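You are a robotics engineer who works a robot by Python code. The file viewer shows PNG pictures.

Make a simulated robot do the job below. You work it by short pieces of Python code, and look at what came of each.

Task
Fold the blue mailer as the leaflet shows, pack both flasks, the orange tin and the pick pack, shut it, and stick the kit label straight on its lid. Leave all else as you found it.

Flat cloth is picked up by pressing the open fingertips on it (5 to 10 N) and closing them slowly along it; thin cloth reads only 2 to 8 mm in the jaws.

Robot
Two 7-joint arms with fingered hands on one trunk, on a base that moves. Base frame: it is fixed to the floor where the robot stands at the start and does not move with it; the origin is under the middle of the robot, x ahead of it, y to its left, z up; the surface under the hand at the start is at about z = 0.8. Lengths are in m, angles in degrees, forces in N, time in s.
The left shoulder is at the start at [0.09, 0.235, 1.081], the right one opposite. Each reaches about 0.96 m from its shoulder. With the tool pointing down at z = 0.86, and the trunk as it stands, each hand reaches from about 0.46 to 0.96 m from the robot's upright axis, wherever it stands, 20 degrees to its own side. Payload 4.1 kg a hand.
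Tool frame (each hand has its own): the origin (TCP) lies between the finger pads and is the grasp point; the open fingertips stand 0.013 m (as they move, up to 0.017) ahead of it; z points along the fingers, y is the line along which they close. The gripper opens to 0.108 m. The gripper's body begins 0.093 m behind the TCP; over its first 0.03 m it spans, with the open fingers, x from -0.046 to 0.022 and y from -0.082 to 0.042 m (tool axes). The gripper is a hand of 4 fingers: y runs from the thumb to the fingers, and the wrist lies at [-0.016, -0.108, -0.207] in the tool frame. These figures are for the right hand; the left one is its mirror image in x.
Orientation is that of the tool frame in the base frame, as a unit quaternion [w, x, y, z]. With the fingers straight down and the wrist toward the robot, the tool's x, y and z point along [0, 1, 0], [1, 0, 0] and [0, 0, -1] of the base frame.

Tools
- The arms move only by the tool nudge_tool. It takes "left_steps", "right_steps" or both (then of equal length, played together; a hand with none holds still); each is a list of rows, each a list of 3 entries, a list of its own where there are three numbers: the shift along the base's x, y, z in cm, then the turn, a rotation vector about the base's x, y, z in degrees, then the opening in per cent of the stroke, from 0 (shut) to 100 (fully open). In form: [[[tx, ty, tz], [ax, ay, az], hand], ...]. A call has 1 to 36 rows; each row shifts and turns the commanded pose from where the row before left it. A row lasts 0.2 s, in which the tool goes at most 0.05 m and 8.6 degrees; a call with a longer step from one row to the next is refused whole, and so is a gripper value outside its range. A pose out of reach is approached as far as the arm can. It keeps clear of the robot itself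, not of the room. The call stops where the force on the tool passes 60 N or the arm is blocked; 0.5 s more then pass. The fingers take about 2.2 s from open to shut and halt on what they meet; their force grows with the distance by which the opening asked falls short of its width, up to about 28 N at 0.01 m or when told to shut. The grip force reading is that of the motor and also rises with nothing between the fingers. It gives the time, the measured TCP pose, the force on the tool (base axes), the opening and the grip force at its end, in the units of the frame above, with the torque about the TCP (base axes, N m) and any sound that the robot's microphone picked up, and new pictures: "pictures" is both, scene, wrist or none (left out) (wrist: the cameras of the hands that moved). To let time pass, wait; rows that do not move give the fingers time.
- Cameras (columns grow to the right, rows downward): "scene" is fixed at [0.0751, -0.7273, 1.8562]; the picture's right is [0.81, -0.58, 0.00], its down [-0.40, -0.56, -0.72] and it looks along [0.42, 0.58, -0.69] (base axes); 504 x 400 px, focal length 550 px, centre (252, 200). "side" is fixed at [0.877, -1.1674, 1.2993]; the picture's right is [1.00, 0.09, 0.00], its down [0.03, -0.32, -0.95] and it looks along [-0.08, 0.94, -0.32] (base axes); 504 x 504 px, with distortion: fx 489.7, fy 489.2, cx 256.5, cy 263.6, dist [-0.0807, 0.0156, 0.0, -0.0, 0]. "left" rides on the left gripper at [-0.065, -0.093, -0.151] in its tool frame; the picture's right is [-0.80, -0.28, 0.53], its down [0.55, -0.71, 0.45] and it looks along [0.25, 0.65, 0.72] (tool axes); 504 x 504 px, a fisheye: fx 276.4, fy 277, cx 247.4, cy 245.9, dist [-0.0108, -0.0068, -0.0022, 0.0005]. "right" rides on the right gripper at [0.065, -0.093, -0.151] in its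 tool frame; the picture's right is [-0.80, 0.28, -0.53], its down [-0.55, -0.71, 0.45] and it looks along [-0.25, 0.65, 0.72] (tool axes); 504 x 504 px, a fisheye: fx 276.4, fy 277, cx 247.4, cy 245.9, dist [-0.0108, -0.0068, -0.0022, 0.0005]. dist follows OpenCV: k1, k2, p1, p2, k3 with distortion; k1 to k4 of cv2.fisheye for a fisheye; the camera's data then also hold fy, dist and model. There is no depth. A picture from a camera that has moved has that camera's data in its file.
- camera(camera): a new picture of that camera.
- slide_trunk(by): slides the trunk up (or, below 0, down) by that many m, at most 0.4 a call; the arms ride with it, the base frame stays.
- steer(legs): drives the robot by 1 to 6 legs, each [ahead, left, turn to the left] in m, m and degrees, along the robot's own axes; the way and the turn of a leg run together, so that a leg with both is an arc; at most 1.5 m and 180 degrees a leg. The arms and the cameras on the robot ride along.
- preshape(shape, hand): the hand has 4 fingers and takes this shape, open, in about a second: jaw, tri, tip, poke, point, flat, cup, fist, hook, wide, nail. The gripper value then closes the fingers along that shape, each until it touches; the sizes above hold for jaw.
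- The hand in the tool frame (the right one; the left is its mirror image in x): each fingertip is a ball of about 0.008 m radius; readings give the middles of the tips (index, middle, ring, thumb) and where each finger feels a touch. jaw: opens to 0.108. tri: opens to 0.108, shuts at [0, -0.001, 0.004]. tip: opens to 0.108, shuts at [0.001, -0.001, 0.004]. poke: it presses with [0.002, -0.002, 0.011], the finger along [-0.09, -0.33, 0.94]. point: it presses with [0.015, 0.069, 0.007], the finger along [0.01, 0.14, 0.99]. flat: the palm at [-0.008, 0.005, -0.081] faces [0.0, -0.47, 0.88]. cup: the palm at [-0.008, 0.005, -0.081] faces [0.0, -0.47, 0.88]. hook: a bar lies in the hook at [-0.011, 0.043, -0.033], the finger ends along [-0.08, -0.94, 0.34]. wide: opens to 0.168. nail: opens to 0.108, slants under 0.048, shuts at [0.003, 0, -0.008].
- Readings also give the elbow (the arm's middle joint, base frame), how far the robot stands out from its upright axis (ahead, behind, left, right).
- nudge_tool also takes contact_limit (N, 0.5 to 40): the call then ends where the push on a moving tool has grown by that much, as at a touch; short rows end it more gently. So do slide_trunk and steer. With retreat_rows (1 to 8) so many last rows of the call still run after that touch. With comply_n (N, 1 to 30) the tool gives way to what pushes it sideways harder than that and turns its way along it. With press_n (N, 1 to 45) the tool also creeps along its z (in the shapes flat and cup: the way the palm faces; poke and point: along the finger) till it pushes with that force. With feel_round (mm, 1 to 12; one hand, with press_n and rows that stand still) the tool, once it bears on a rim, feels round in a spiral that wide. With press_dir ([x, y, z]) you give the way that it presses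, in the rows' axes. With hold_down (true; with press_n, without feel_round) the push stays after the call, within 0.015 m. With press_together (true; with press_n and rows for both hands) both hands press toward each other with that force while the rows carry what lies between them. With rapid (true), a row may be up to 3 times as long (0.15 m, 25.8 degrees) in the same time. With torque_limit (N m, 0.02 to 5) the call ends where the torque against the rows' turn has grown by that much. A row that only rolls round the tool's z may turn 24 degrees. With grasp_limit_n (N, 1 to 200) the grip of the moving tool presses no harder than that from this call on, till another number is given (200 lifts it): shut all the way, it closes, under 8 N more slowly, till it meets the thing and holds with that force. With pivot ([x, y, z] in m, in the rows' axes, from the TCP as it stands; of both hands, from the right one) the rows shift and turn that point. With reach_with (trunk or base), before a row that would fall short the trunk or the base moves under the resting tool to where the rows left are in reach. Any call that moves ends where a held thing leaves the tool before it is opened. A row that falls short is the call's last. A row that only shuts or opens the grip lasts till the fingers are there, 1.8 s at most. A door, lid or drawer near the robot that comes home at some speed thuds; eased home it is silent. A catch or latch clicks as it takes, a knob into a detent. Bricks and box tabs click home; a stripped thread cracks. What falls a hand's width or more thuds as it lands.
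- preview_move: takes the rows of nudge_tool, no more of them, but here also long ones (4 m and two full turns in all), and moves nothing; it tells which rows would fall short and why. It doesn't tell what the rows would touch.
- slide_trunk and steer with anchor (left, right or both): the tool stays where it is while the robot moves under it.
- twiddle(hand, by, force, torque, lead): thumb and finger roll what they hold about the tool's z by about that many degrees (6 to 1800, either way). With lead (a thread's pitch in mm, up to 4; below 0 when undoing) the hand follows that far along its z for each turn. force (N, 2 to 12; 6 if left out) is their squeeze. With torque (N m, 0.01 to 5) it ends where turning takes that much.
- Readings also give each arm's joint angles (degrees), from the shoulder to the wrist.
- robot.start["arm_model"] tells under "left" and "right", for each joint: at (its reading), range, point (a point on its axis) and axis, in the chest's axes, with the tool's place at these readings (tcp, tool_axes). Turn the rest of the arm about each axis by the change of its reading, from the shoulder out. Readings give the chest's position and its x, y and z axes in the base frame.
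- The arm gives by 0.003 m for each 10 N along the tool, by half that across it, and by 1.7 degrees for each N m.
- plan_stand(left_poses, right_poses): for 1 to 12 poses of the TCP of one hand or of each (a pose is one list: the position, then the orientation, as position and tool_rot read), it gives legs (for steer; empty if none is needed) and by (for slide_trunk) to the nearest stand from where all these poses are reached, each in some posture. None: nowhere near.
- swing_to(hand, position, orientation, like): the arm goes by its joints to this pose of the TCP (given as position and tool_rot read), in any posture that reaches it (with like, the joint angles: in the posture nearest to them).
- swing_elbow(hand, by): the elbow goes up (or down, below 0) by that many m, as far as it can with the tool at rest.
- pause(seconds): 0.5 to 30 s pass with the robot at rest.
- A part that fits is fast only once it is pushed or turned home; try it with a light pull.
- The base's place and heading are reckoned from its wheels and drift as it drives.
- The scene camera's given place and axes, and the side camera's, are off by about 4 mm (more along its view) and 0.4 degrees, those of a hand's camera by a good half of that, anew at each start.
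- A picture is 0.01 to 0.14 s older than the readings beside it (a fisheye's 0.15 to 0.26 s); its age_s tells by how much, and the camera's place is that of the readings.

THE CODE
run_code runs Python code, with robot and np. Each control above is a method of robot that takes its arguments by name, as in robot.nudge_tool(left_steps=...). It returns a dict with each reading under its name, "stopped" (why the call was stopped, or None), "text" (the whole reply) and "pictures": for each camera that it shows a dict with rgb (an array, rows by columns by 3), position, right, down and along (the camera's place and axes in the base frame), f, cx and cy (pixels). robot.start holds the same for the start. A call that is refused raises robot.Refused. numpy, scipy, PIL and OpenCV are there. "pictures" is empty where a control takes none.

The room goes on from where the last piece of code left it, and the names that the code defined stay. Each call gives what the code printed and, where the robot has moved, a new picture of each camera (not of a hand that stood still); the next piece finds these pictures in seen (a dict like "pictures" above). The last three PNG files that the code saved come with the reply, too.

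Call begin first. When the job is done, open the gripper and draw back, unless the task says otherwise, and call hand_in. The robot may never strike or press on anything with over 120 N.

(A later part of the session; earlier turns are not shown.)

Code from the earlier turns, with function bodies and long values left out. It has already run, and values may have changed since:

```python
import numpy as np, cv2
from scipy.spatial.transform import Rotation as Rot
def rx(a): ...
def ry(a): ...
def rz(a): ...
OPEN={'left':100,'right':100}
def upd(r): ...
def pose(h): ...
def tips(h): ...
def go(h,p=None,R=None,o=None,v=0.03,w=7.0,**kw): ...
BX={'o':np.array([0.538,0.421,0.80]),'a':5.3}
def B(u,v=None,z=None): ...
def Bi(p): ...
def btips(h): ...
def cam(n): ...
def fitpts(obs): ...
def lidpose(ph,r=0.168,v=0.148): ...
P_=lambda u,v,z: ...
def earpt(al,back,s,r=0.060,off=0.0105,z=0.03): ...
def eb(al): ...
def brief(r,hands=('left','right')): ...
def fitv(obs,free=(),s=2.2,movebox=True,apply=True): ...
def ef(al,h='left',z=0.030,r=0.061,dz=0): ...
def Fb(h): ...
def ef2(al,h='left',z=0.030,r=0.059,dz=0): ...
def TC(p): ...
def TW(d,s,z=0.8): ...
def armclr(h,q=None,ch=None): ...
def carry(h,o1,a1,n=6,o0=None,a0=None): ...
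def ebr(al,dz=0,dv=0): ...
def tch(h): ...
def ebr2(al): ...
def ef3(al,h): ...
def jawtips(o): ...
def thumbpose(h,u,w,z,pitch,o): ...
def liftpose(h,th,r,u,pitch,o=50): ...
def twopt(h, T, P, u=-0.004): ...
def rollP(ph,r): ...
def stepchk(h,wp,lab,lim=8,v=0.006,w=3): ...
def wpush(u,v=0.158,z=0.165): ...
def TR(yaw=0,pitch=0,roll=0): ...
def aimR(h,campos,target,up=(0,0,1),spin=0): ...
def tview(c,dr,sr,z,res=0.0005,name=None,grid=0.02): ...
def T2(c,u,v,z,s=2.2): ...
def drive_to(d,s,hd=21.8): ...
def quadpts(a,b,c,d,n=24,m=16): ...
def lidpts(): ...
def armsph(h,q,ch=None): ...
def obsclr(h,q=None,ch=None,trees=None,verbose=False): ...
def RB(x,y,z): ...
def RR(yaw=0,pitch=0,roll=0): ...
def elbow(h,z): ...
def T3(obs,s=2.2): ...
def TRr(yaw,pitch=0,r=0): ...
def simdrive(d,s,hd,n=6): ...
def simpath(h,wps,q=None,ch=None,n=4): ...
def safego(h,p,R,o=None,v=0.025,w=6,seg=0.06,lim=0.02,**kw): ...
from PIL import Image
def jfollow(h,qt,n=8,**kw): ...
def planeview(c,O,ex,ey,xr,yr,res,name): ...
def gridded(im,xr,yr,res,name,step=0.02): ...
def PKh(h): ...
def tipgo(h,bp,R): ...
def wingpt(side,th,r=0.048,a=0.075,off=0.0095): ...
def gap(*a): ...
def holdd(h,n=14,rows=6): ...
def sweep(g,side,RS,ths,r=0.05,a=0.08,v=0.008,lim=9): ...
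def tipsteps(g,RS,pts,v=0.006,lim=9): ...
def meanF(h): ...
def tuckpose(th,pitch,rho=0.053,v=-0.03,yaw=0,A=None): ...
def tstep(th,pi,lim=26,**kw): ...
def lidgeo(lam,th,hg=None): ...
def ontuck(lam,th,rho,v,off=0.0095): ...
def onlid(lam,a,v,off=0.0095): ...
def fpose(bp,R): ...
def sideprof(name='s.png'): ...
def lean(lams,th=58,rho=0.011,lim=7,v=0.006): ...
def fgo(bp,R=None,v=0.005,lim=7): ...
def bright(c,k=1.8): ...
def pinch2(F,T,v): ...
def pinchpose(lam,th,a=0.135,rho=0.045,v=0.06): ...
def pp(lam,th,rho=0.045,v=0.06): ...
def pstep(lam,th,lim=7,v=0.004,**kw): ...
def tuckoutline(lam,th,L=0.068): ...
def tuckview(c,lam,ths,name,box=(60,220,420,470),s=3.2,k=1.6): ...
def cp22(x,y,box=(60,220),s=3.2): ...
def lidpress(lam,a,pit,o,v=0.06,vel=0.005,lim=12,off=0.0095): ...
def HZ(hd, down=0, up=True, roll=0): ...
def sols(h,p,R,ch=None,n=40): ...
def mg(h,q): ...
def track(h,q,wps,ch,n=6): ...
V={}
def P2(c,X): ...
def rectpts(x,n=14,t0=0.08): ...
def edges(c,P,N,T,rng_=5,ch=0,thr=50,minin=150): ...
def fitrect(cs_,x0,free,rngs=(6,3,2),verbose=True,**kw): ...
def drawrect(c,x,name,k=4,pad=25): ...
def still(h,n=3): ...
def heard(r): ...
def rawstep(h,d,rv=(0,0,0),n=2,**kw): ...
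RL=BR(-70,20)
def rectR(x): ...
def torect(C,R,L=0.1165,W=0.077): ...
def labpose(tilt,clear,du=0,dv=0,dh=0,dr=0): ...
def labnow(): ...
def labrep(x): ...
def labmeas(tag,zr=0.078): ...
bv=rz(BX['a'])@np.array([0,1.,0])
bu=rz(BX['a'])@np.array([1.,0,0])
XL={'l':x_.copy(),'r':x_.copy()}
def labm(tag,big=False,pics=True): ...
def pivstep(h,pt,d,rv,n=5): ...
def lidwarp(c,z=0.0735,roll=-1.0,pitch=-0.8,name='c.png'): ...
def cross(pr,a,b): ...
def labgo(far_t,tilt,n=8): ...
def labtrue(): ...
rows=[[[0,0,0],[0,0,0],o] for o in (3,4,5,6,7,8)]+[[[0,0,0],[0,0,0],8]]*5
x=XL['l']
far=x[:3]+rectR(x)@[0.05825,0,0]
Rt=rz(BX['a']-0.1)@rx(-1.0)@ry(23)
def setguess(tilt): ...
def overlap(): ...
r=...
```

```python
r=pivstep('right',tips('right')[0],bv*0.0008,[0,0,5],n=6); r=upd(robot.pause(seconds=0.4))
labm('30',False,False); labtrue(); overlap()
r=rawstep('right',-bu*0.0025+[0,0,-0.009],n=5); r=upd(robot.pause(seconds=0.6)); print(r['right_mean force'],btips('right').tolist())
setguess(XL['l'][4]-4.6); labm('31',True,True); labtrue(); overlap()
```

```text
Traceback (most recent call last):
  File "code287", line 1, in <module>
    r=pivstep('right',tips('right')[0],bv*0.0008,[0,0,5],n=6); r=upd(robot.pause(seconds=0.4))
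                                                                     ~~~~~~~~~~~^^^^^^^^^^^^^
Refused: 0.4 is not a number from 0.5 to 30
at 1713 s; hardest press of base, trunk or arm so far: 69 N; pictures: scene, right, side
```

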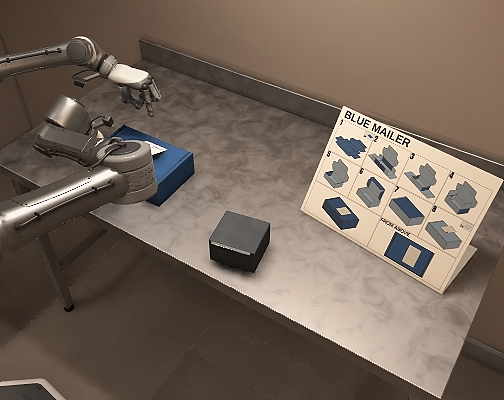

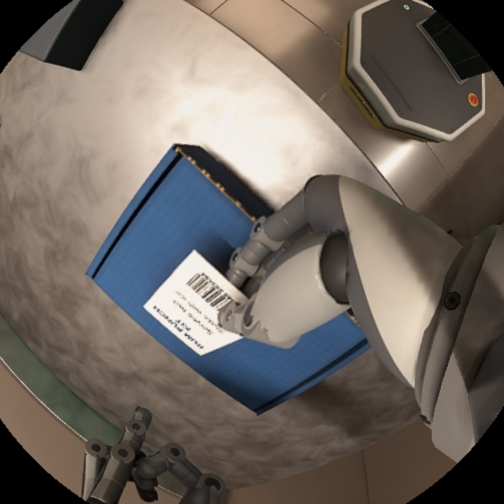

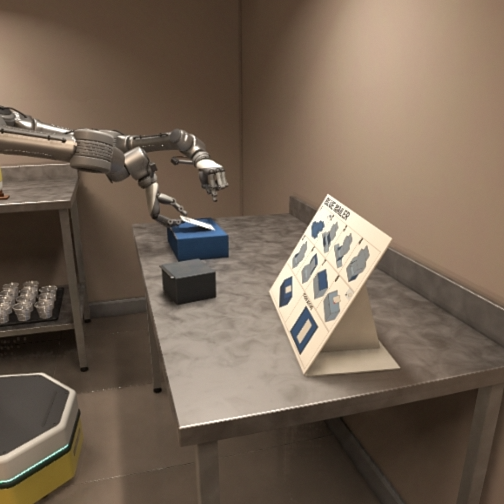

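```python
labm('30',False,False); labtrue(); overlap()
r=rawstep('right',-bu*0.0025+[0,0,-0.009],n=5); r=upd(robot.pause(seconds=0.6)); print(r['right_mean force'],btips('right').tolist())
setguess(XL['l'][4]-4.6); labm('31',True,True); labtrue(); overlap()
```

```text
[0.5378, 0.408, 0.8956, 22.1149, 21.7038, -0.9044, 0.1165, 0.077] [45] med 0.1 rms 0.13
far edge (mm) [ 58.7 -20.5  74.1] centre [  4.6 -20.3  95.6] hd -0.16 tilt 21.7 roll -0.9
   true hd/tilt/roll [ 0.33 21.7   0.17]
   tips in label frame (from near edge) [[5.7, -0.7, -4.9], [6.3, 17.8, -8.0], [0.5, 35.7, -11.1]]
[0.11, 0.22, 0.38] [[-51.0, -22.0, 102.9], [-51.6, -3.5, 99.5], [-58.1, 14.3, 98.5], [-39.4, -8.8, 122.6]]
[0.5366, 0.4071, 0.8907, 22.4345, 16.7749, -0.9689, 0.1165, 0.077] [46] med 0.09 rms 0.15
far edge (mm) [ 58.9 -20.5  73.9] centre [  3.1 -20.7  90.7] hd 0.16 tilt 16.8 roll -1.0
   true hd/tilt/roll [ 0.56 16.77  0.08]
   tips in label frame (from near edge) [[2.9, -1.1, -4.0], [3.3, 17.5, -7.1], [-2.6, 35.4, -9.5]]
at 1715 s; hardest press of base, trunk or arm so far: 69 N; pictures: scene, right, side, c.png, b.png, l.png
```

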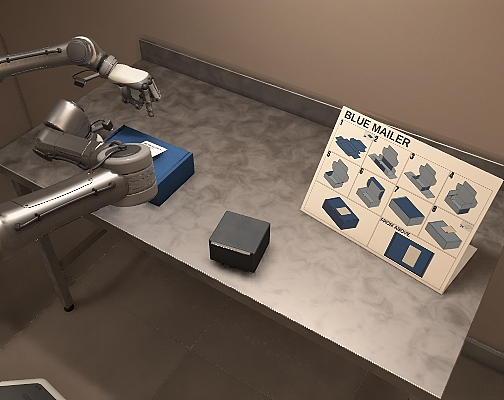

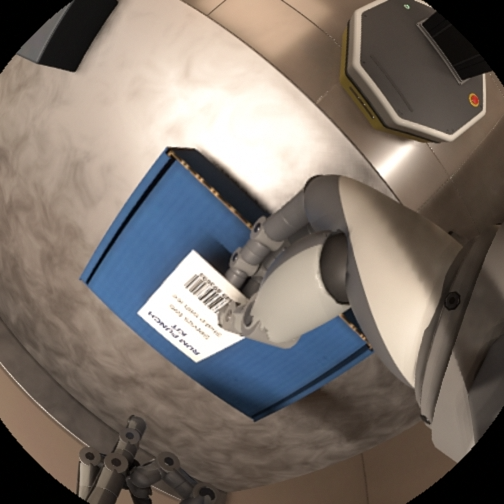

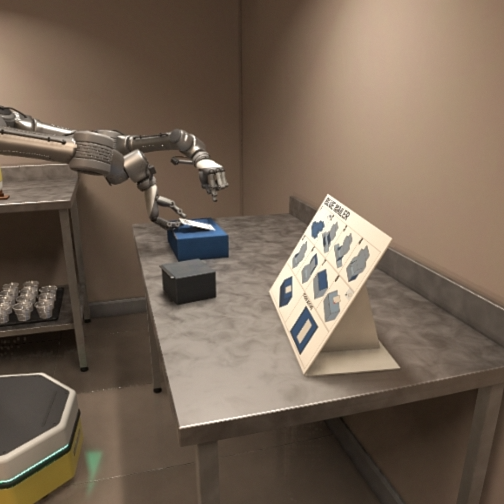

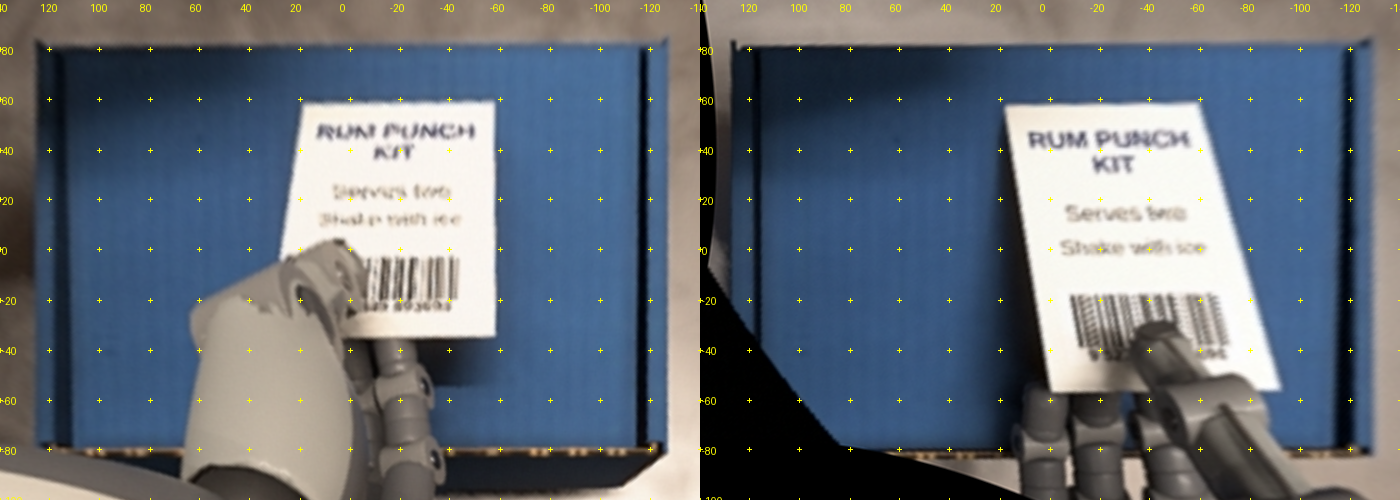

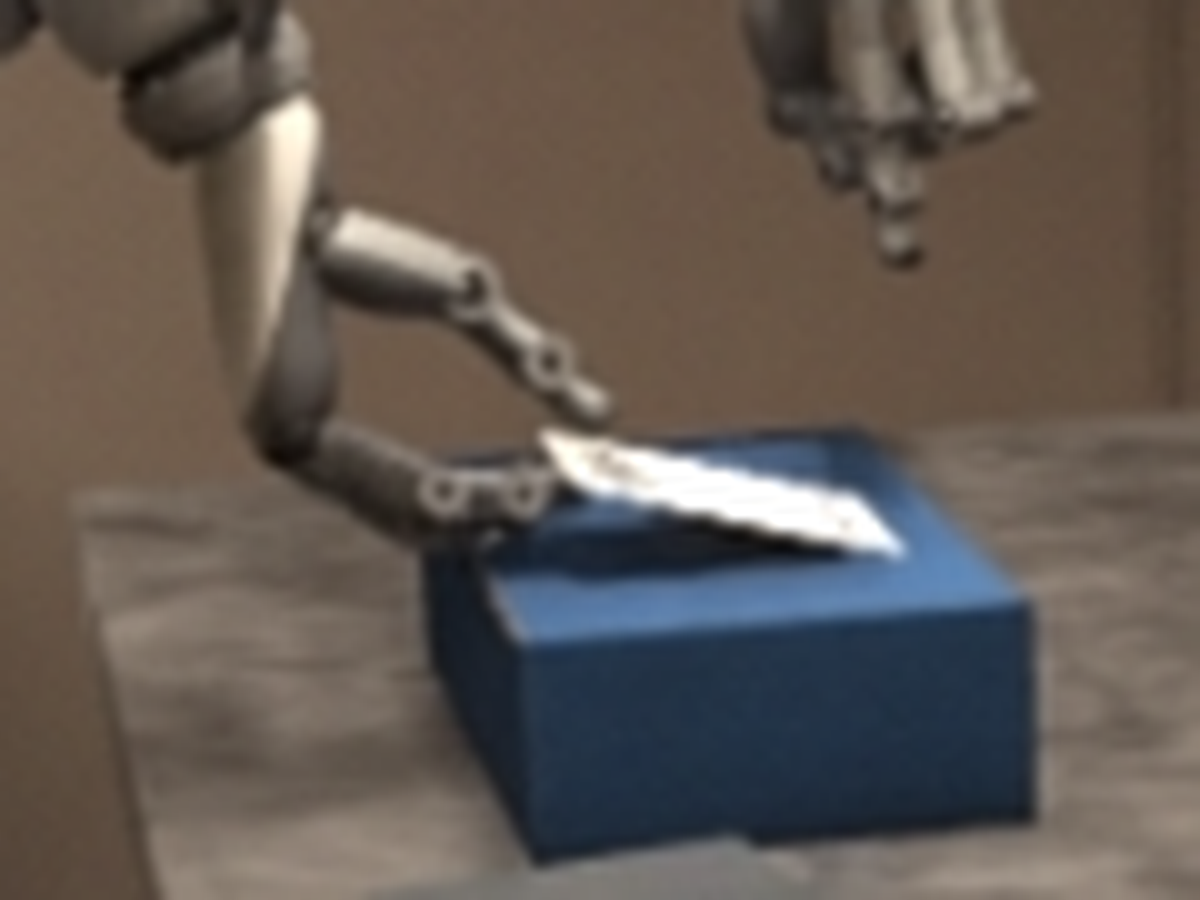

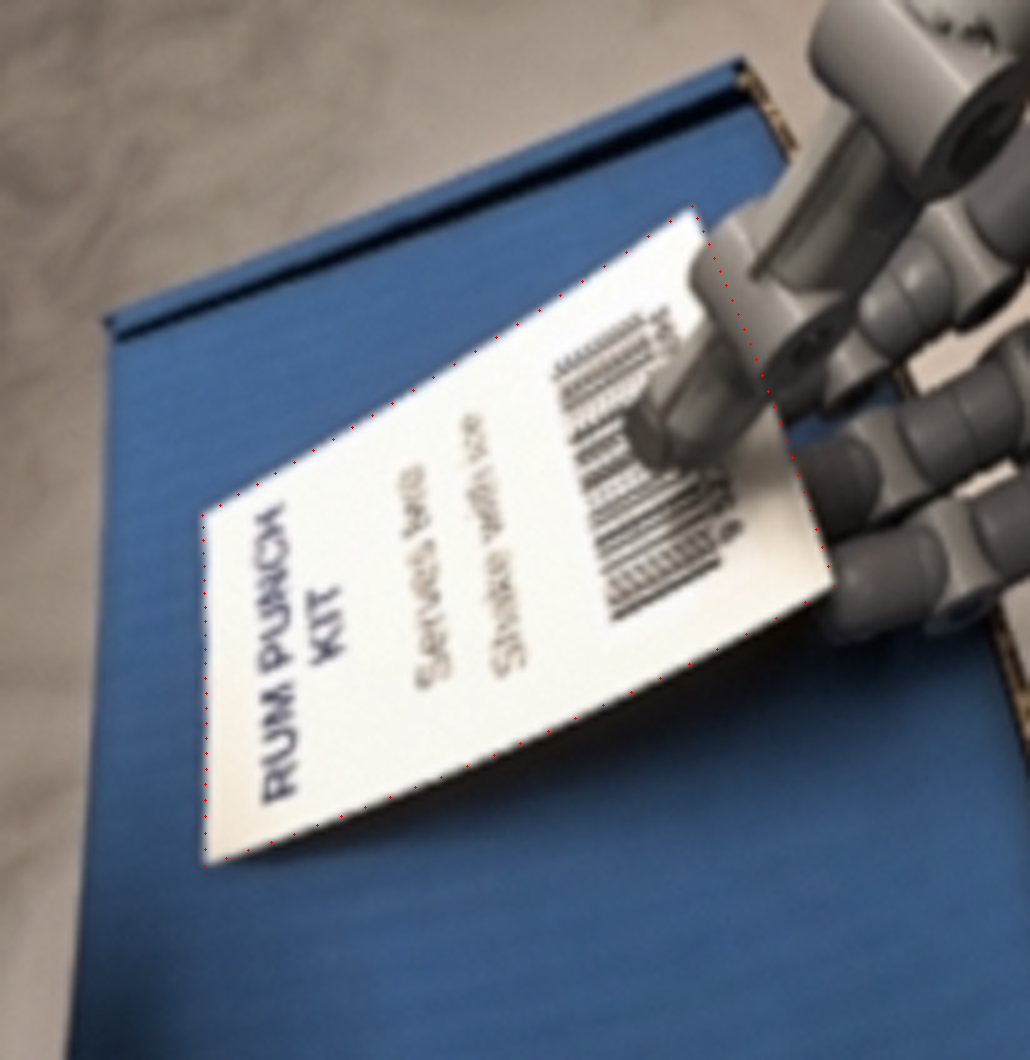

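```python
def fitany(tag,pics=False):
    best=None; x0=XL['l'].copy(); c=cam('left')
    for tilt in (x0[4]-0.7,x0[4]-2.5,-0.5):
        XL['l']=x0.copy(); setguess(tilt); 
        n=len(edges(c,*rectpts(XL['l']),rng_=3,minin=185))
        if best is None or n>best[0]: best=(n,XL['l'].copy())
    XL['l']=best[1]; labm(tag,True,pics); labtrue()
for k in range(7):
    r=rawstep('right',-bu*0.002+bv*0.0001,n=1); r=upd(robot.pause(seconds=0.5)); print(k,r['right_mean force'],btips('right')[0],heard(r))
    fitany('32'); overlap()
    x=XL['l']; far=Bi(x[:3]+rectR(x)@[0.05825,0,0])
    if x[4]<5 or far[0]<0.056 or abs(x[3]-BX['a'])>1.5: break
labm('33',False,True);
```

```text
0 [0.21, 0.15, 0.22] [-51.8 -21.1 101.3] []
[0.5362, 0.4072, 0.8906, 22.1577, 16.7089, -0.9787, 0.1165, 0.077] [46] med 0.09 rms 0.14
far edge (mm) [ 58.7 -20.6  73.8] centre [  2.9 -20.4  90.6] hd -0.12 tilt 16.7 roll -1.0
   true hd/tilt/roll [ 0.28 16.71  0.07]
   tips in label frame (from near edge) [[2.8, -0.7, -5.5], [3.1, 17.9, -8.6], [-2.9, 35.7, -11.1]]
1 [0.68, -0.1, 0.04] [-54.6 -19.7 101.1] []
[0.5361, 0.4069, 0.8898, 22.2535, 16.2846, -1.0472, 0.1165, 0.077] [49] med 0.09 rms 0.37
far edge (mm) [ 58.6 -20.7  73.5] centre [  2.7 -20.7  89.8] hd -0.02 tilt 16.3 roll -1.0
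   true hd/tilt/roll [ 3.700e-01  1.628e+01 -1.000e-02]
   tips in label frame (from near edge) [[0.1, 1.1, -5.2], [0.5, 19.6, -8.3], [-5.5, 37.5, -10.7]]
2 [0.07, -0.49, 0.43] [-56.6 -20.5 100.4] []
[0.5358, 0.4067, 0.8896, 22.2988, 15.8959, -1.145, 0.1165, 0.077] [50] med 0.1 rms 0.28
far edge (mm) [ 58.3 -20.7  73.6] centre [  2.2 -20.7  89.6] hd 0.02 tilt 15.9 roll -1.1
   true hd/tilt/roll [ 0.41 15.89 -0.11]
   tips in label frame (from near edge) [[-1.3, 0.3, -5.7], [-0.9, 18.9, -8.8], [-6.9, 36.8, -11.1]]
3 [-0.03, -0.43, -0.39] [-56.8 -20.5 101.4] []
[0.5356, 0.4067, 0.8896, 22.4473, 15.729, -1.0531, 0.1165, 0.077] [49] med 0.09 rms 0.11
far edge (mm) [ 58.2 -20.6  73.8] centre [  2.1 -20.7  89.6] hd 0.17 tilt 15.7 roll -1.1
   true hd/tilt/roll [ 5.500e-01  1.572e+01 -1.000e-02]
   tips in label frame (from near edge) [[-1.6, 0.4, -4.6], [-1.2, 19.0, -7.7], [-7.2, 36.9, -10.0]]
4 [0.48, -0.28, -0.24] [-60.6 -21.4 101.5] []
[0.54, 0.4056, 0.8724, 25.0289, -1.3138, -1.2522, 0.1165, 0.077] [47] med 0.1 rms 0.13
far edge (mm) [ 63.9 -20.6  73.7] centre [  5.7 -23.4  72.4] hd 2.75 tilt -1.3 roll -1.3
   true hd/tilt/roll [ 2.83 -1.36 -0.25]
   tips in label frame (from near edge) [[-7.2, 4.5, 30.7], [-7.0, 23.1, 27.7], [-12.7, 41.2, 27.3]]
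[0.54, 0.4055, 0.8723, 25.0202, -1.2847, -1.274, 0.1165, 0.077] [46] med 0.08 rms 0.12
far edge (mm) [ 63.9 -20.6  73.6] centre [  5.8 -23.4  72.3] hd 2.74 tilt -1.3 roll -1.3
at 1722 s; hardest press of base, trunk or arm so far: 69 N; pictures: scene, right, side, c.png, b.png, l.png
```

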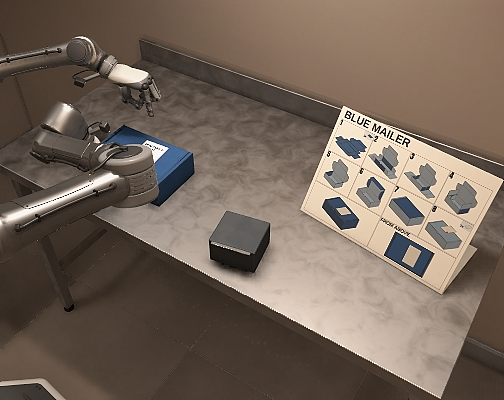

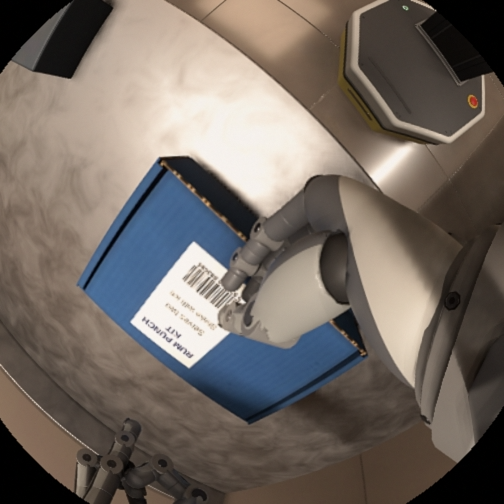

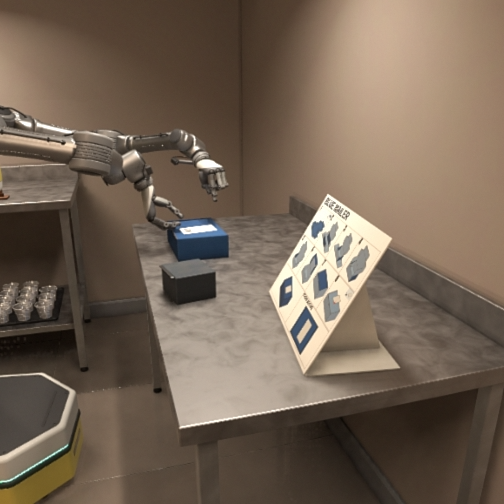

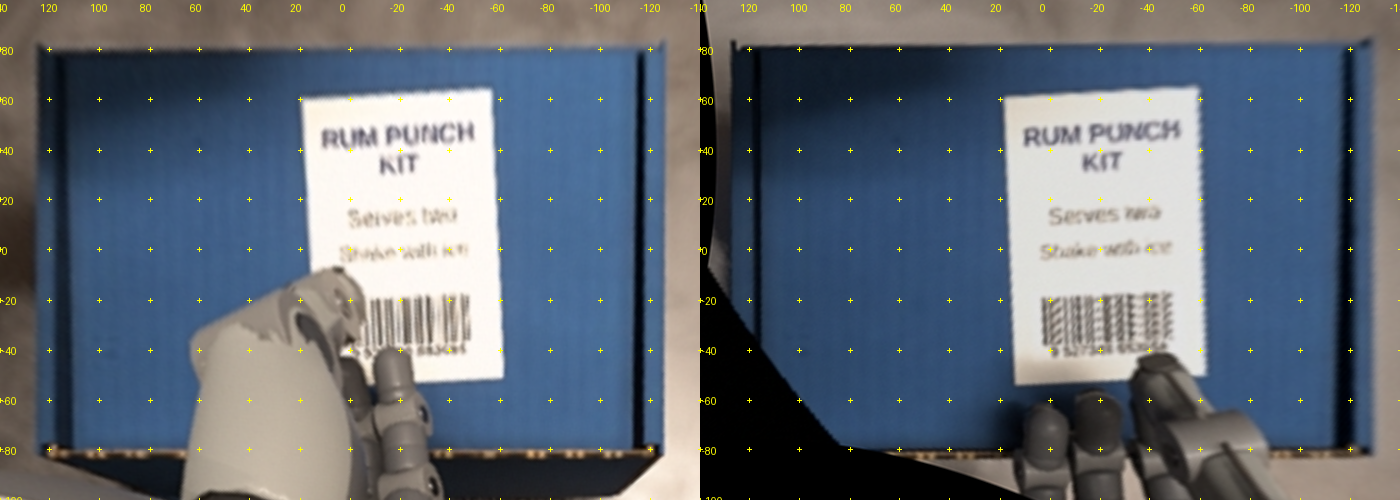

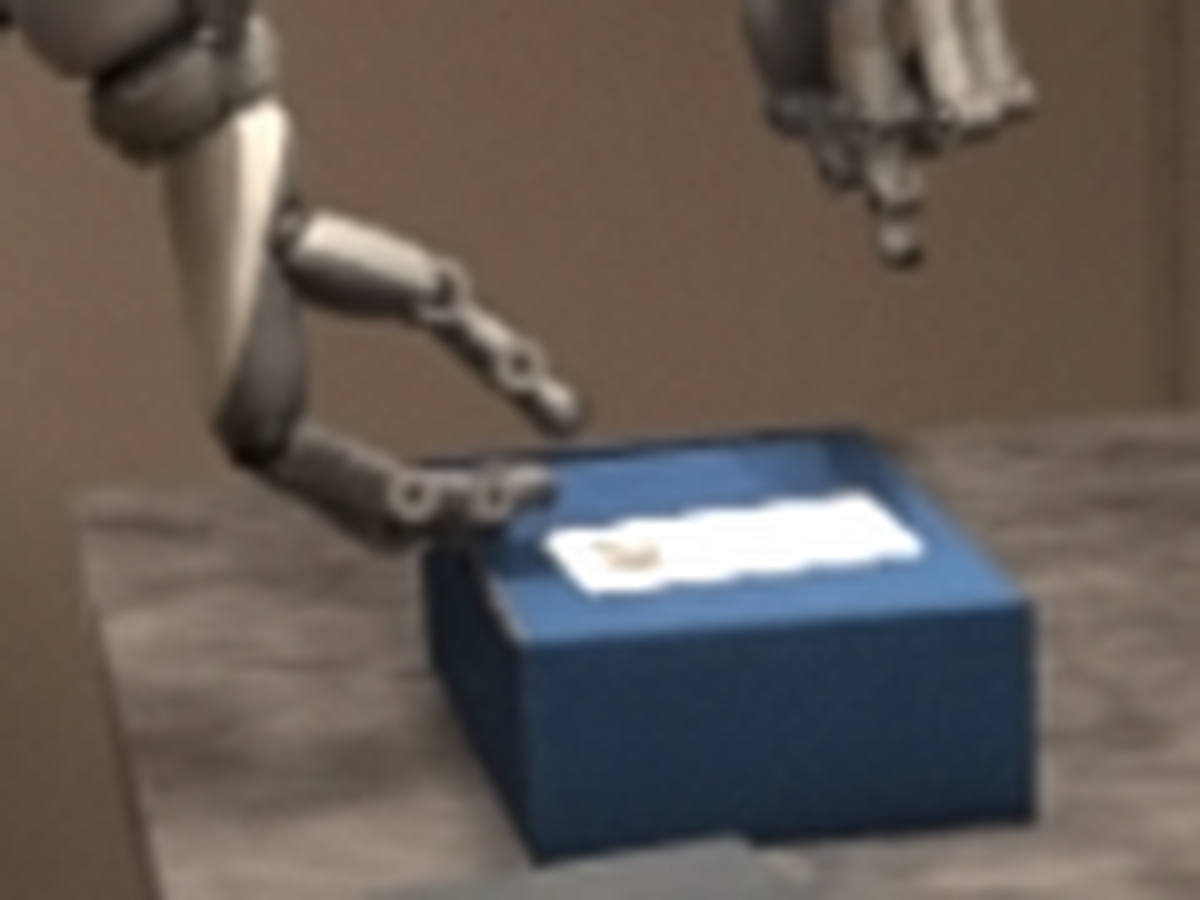

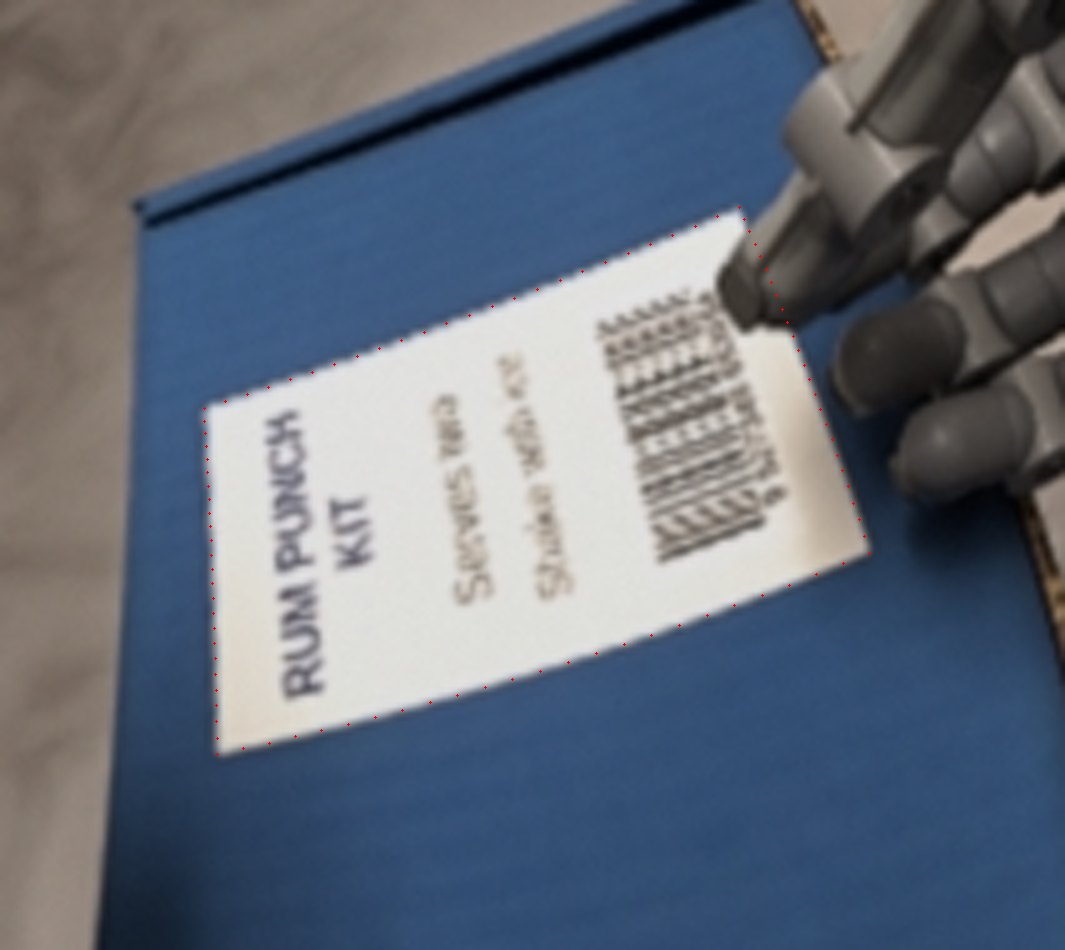

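```python
p,R=pose('right')
r=rawstep('right',-bu*0.01+[0,0,0.035],n=5)
safego('left',B(0.074,-0.050,0.11)-RL@PKh('left'),RL,None,v=0.02,lim=0.0)
go('left',B(0.074,-0.050,0.087)-RL@PKh('left'),RL,None,v=0.006,w=3,contact_limit=1.5,ok=True)
upd(robot.pause(seconds=0.5)); print(btips('left')[0])
V['l34']=cam('left'); V['r34']=cam('right')
XL['l']=fitrect([V['l34']],XL['l'],[0,1,2,3,4,5],rngs=(8,4,2),minin=150); labrep(XL['l'])
XL['r']=fitrect([V['r34']],XL['l']+[0,0,0.002,0,0,0,0,0],[0,1,2,3,4,5],rngs=(8,4,2),minin=170); labrep(XL['r'])
drawrect(V['l34'],XL['l'],'l.png',k=5,pad=40); drawrect(V['r34'],XL['r'],'r.png',k=6,pad=40)
cd=cam('side'); Image.fromarray(cd['rgb'][175:265,125:245]).resize((1200,900),Image.LANCZOS).save('b.png')
```

```text
left [ 0.2659 -0.0261  0.9139] {'leaf': 0.399, 'lid': 0.036, 'disp': 0.272, 'wall': 0.402, 'table': 0.219} [66, 29, -53, 59, 99, -42, -40] 1.1126
t=1726.8 | l box=[76.7, -47.7, 89.8] F=[1.5, 0.2, 0.2] op=0.0004 g=0.1
    hardest press of base, trunk or arm so far: 69 N
    stops so far: 1
[ 73.8 -50.   86.3]
[0.5387, 0.4069, 0.8716, 25.4061, -1.8138, -1.6705, 0.1165, 0.077] [46] med 0.02 rms 0.09
far edge (mm) [ 63.1 -18.5  73.5] centre [  5.  -21.7  71.6] hd 3.13 tilt -1.8 roll -1.7
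[0.5397, 0.4083, 0.8742, 24.834, -0.4295, -0.7463, 0.1165, 0.077] [33] med 0.07 rms 0.39
far edge (mm) [ 64.7 -18.2  74.6] centre [  6.5 -20.8  74.2] hd 2.56 tilt -0.4 roll -0.7
at 1727 s; hardest press of base, trunk or arm so far: 69 N; pictures: scene, right, left, side, l.png, r.png, b.png
```

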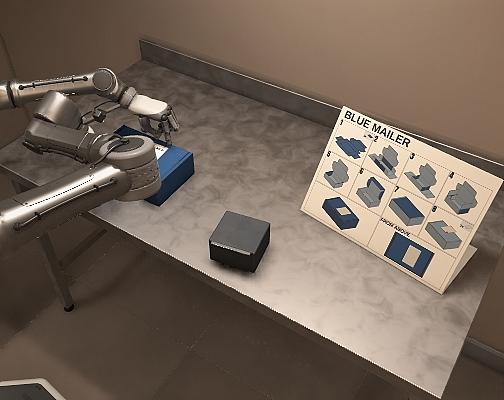

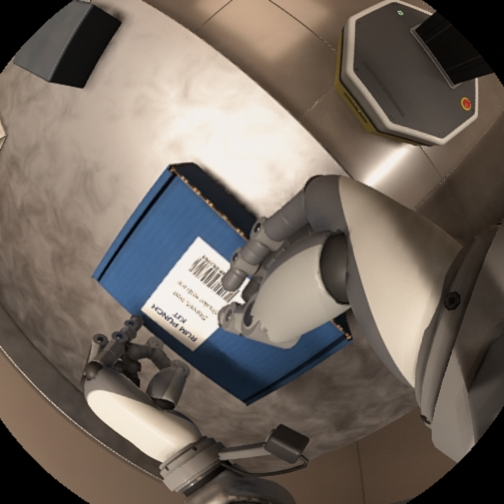

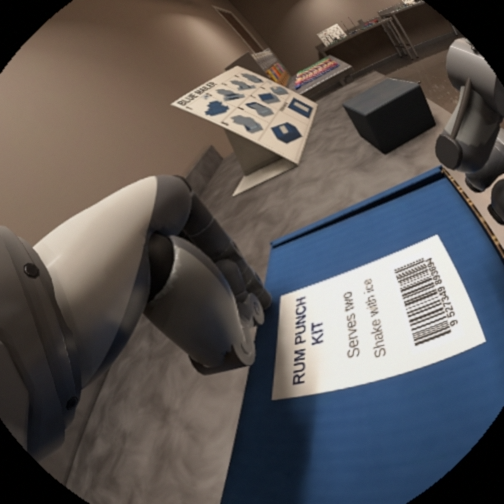

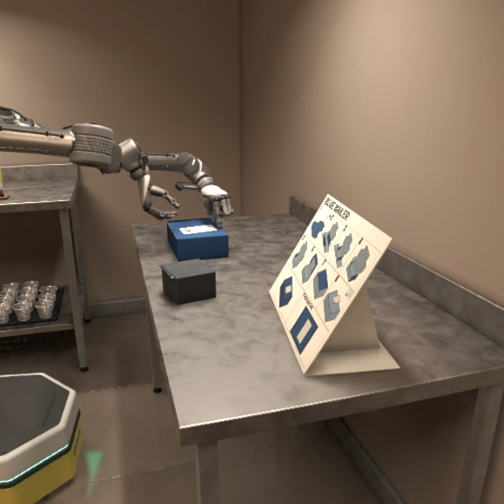

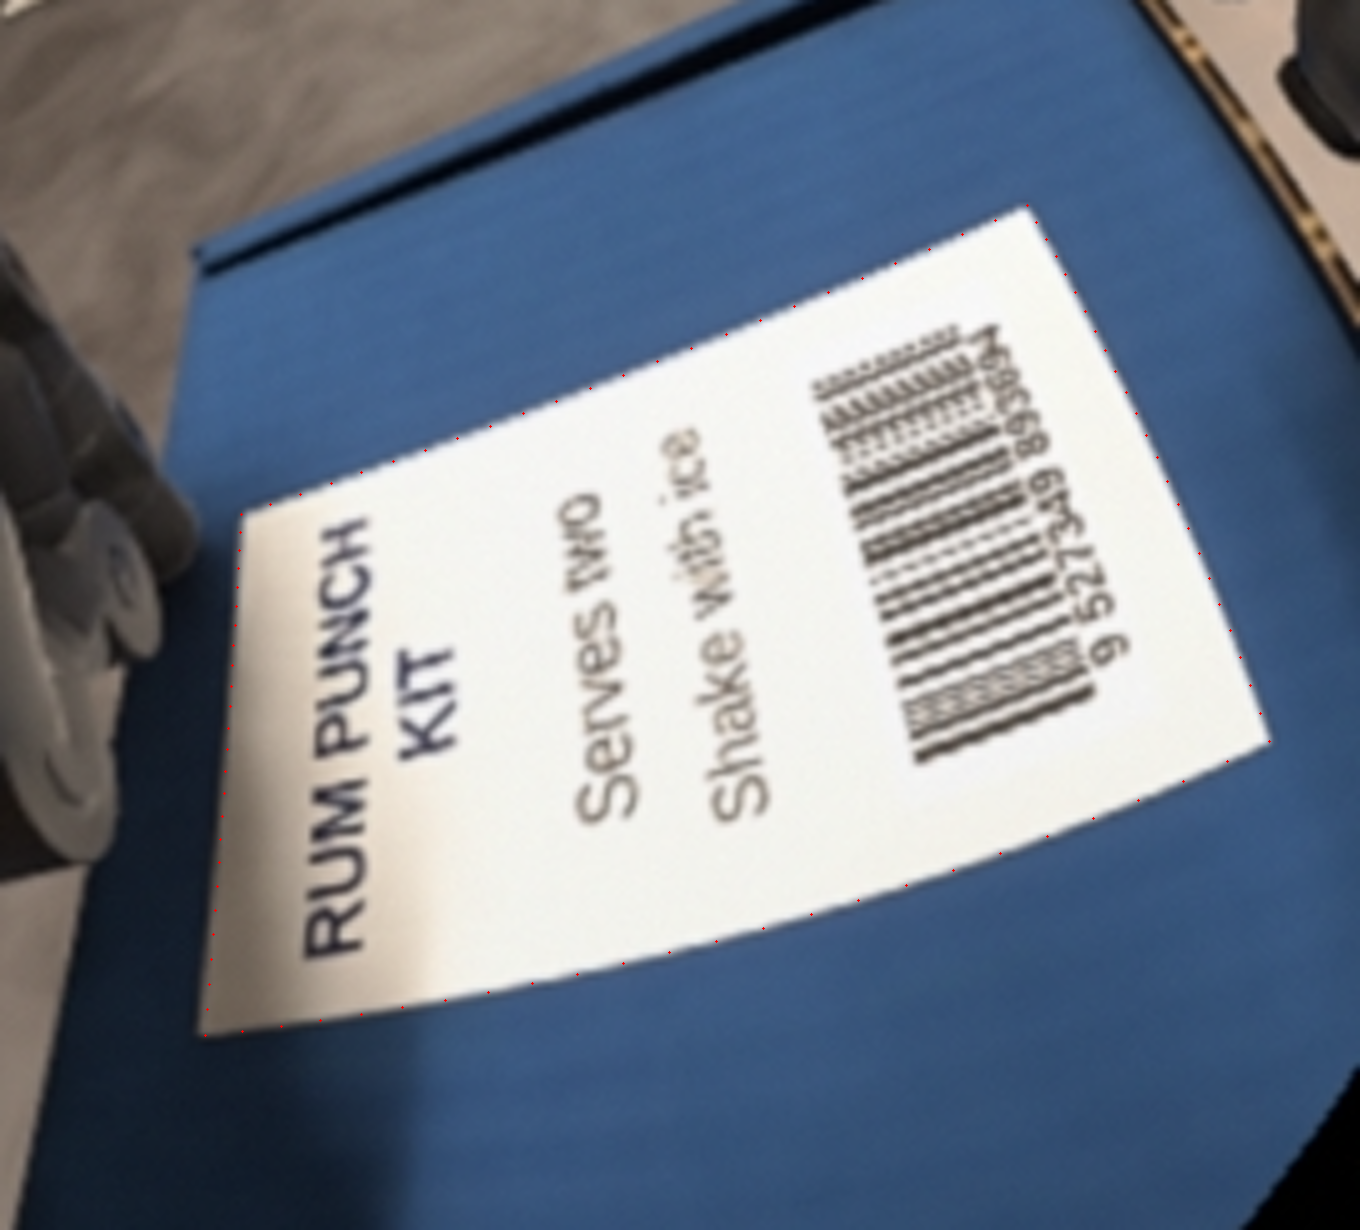

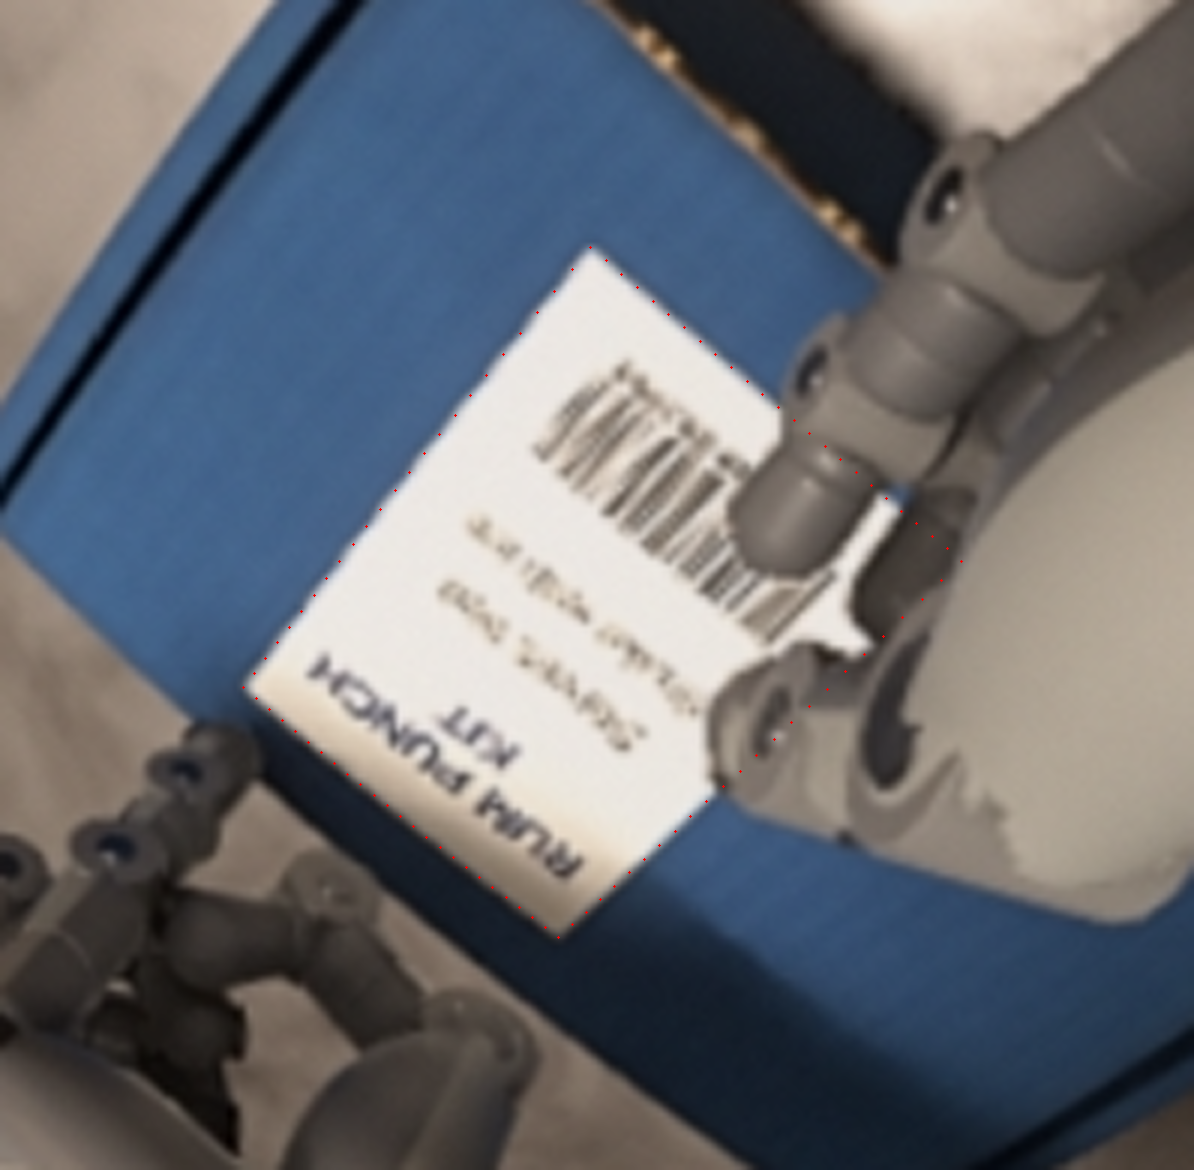

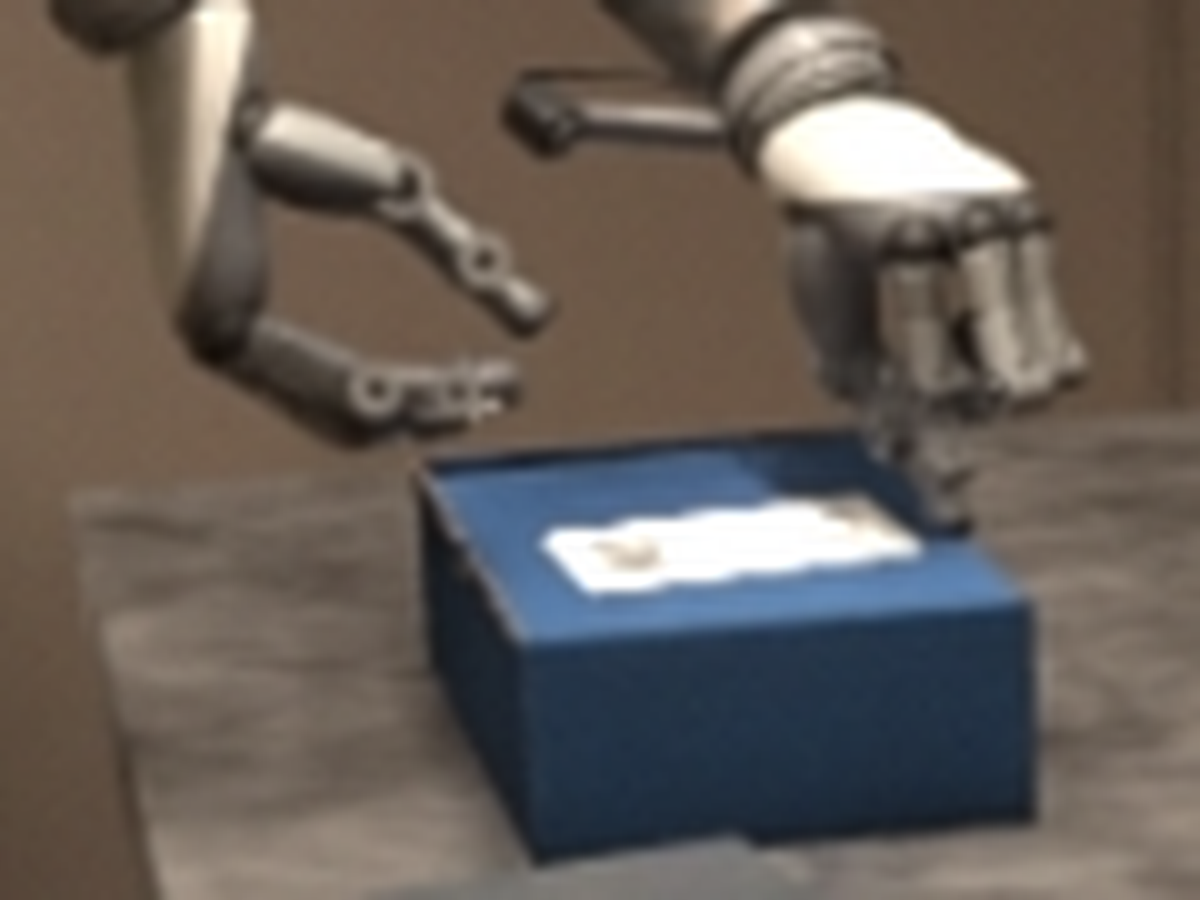

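```python
CR=V['r34']; XR0=XL['r'].copy()
def trk():
    c=dict(CR); c['rgb']=cam('right')['rgb']; V['rt']=c
    XL['r']=fitrect([c],XL['r'],[0,1,3],rngs=(6,3,2),minin=170,verbose=False)
    d=XL['r'][:3]-XR0[:3]; out=np.array([d@bu*1000,d@bv*1000,XL['r'][3]-XR0[3]]); print('    label moved',np.round(out,2)); return out
def mf(h,t=0.6):
    r=upd(robot.pause(seconds=t)); F=np.array(r[h+'_mean force']); return np.round([F@bu,F@bv,F[2]],2)
trk()
r=rawstep('left',-bu*0.003-bv*0.002,n=2)
for k in range(8):
    r=rawstep('left',[0,0,-0.0008],n=1); F=mf('left'); print(btips('left')[0],F,tch('left'))
    if F[2]>0.6: break
trk()
```

```text
label moved [-0.06 -0.02  0.06]
[ 71.  -52.4  85.2] [-0.12 -0.22  0.04] None
[ 70.8 -52.2  84.5] [-0.06  0.11  0.  ] None
[ 70.4 -52.1  83.1] [-0.42 -0.1   0.14] None
[ 71.5 -52.6  82.5] [-0.48  0.36  0.52] [[-0.0028, 0.0013, 0.0112], None, None, None]
[ 72.  -52.2  85.9] [-0.55  0.82  3.45] [[-0.0052, 0.0024, 0.011], None, None, None]
    label moved [ 0.12 -0.14  0.04]
at 1736 s; hardest press of base, trunk or arm so far: 69 N; pictures: scene, side
```

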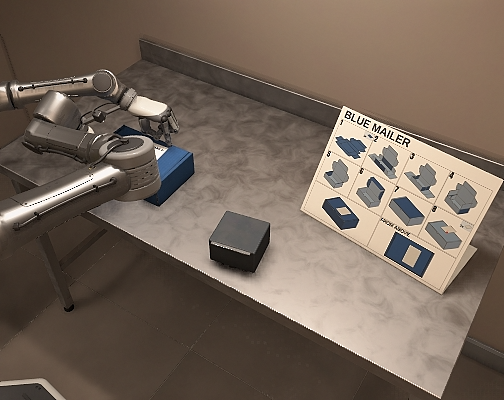

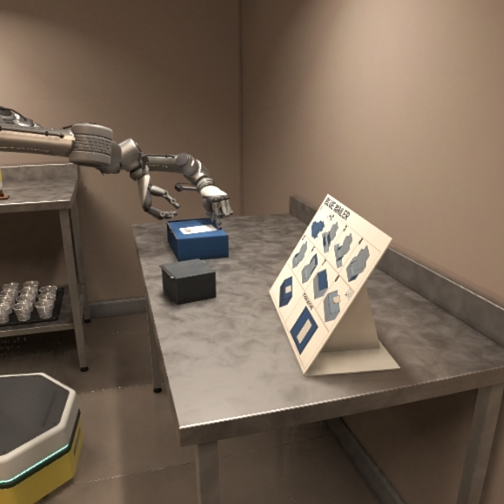

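```python
def slide(h,d,n=3,pn=1.0,tail=3):
    rows=[[(np.array(d,float)*100/n).tolist(),[0,0,0],OPEN[h]]]*n+[[[0,0,0],[0,0,0],OPEN[h]]]*tail
    r=upd(robot.nudge_tool(**{h+'_steps':rows},press_n=pn,press_dir=[0,0,-1]))
    F=np.array(r[h+'_mean force']); print(r['stopped'],btips(h)[0],np.round([F@bu,F@bv,F[2]],2),tch(h)[0] if tch(h) else None,heard(r)); return r
r=rawstep('left',[0,0,0.0006],n=1); print(mf('left'))
slide('left',[0,0,0],n=3)
for k in range(5):
    slide('left',-bu*0.0015); o=trk()
    if o[0]<-1.5: break
drawrect(V['rt'],XL['r'],'r.png',k=6,pad=40)
Image.fromarray(cam('left')['rgb'][220:420,200:400]).resize((1000,1000),Image.LANCZOS).save('l.png')
```

```text
[-0.27  0.95  4.13]
None [ 71.3 -50.1  84. ] [ 0.24 -0.35  1.56] [-0.0046, 0.0005, 0.0111] []
None [ 69.1 -52.   85.6] [ 0.4  -0.06  0.2 ] [-0.0019, -0.0019, 0.0098] []
    label moved [-0.06 -0.07  0.03]
None [ 68.6 -53.   85.3] [0.72 0.01 1.25] [-0.0053, 0.0039, 0.0116] []
    label moved [-0.04  0.01  0.04]
None [ 64.8 -50.9  84.8] [ 0.4  -0.15  0.73] [-0.0042, -0.0027, 0.0102] []
    label moved [-1.43  0.48  0.16]
None [ 64.7 -52.6  84.6] [0.59 0.49 1.14] [-0.0037, 0.0041, 0.012] []
    label moved [-2.09  0.19  0.28]
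at 1745 s; hardest press of base, trunk or arm so far: 69 N; pictures: scene, left, side, r.png, l.png
```

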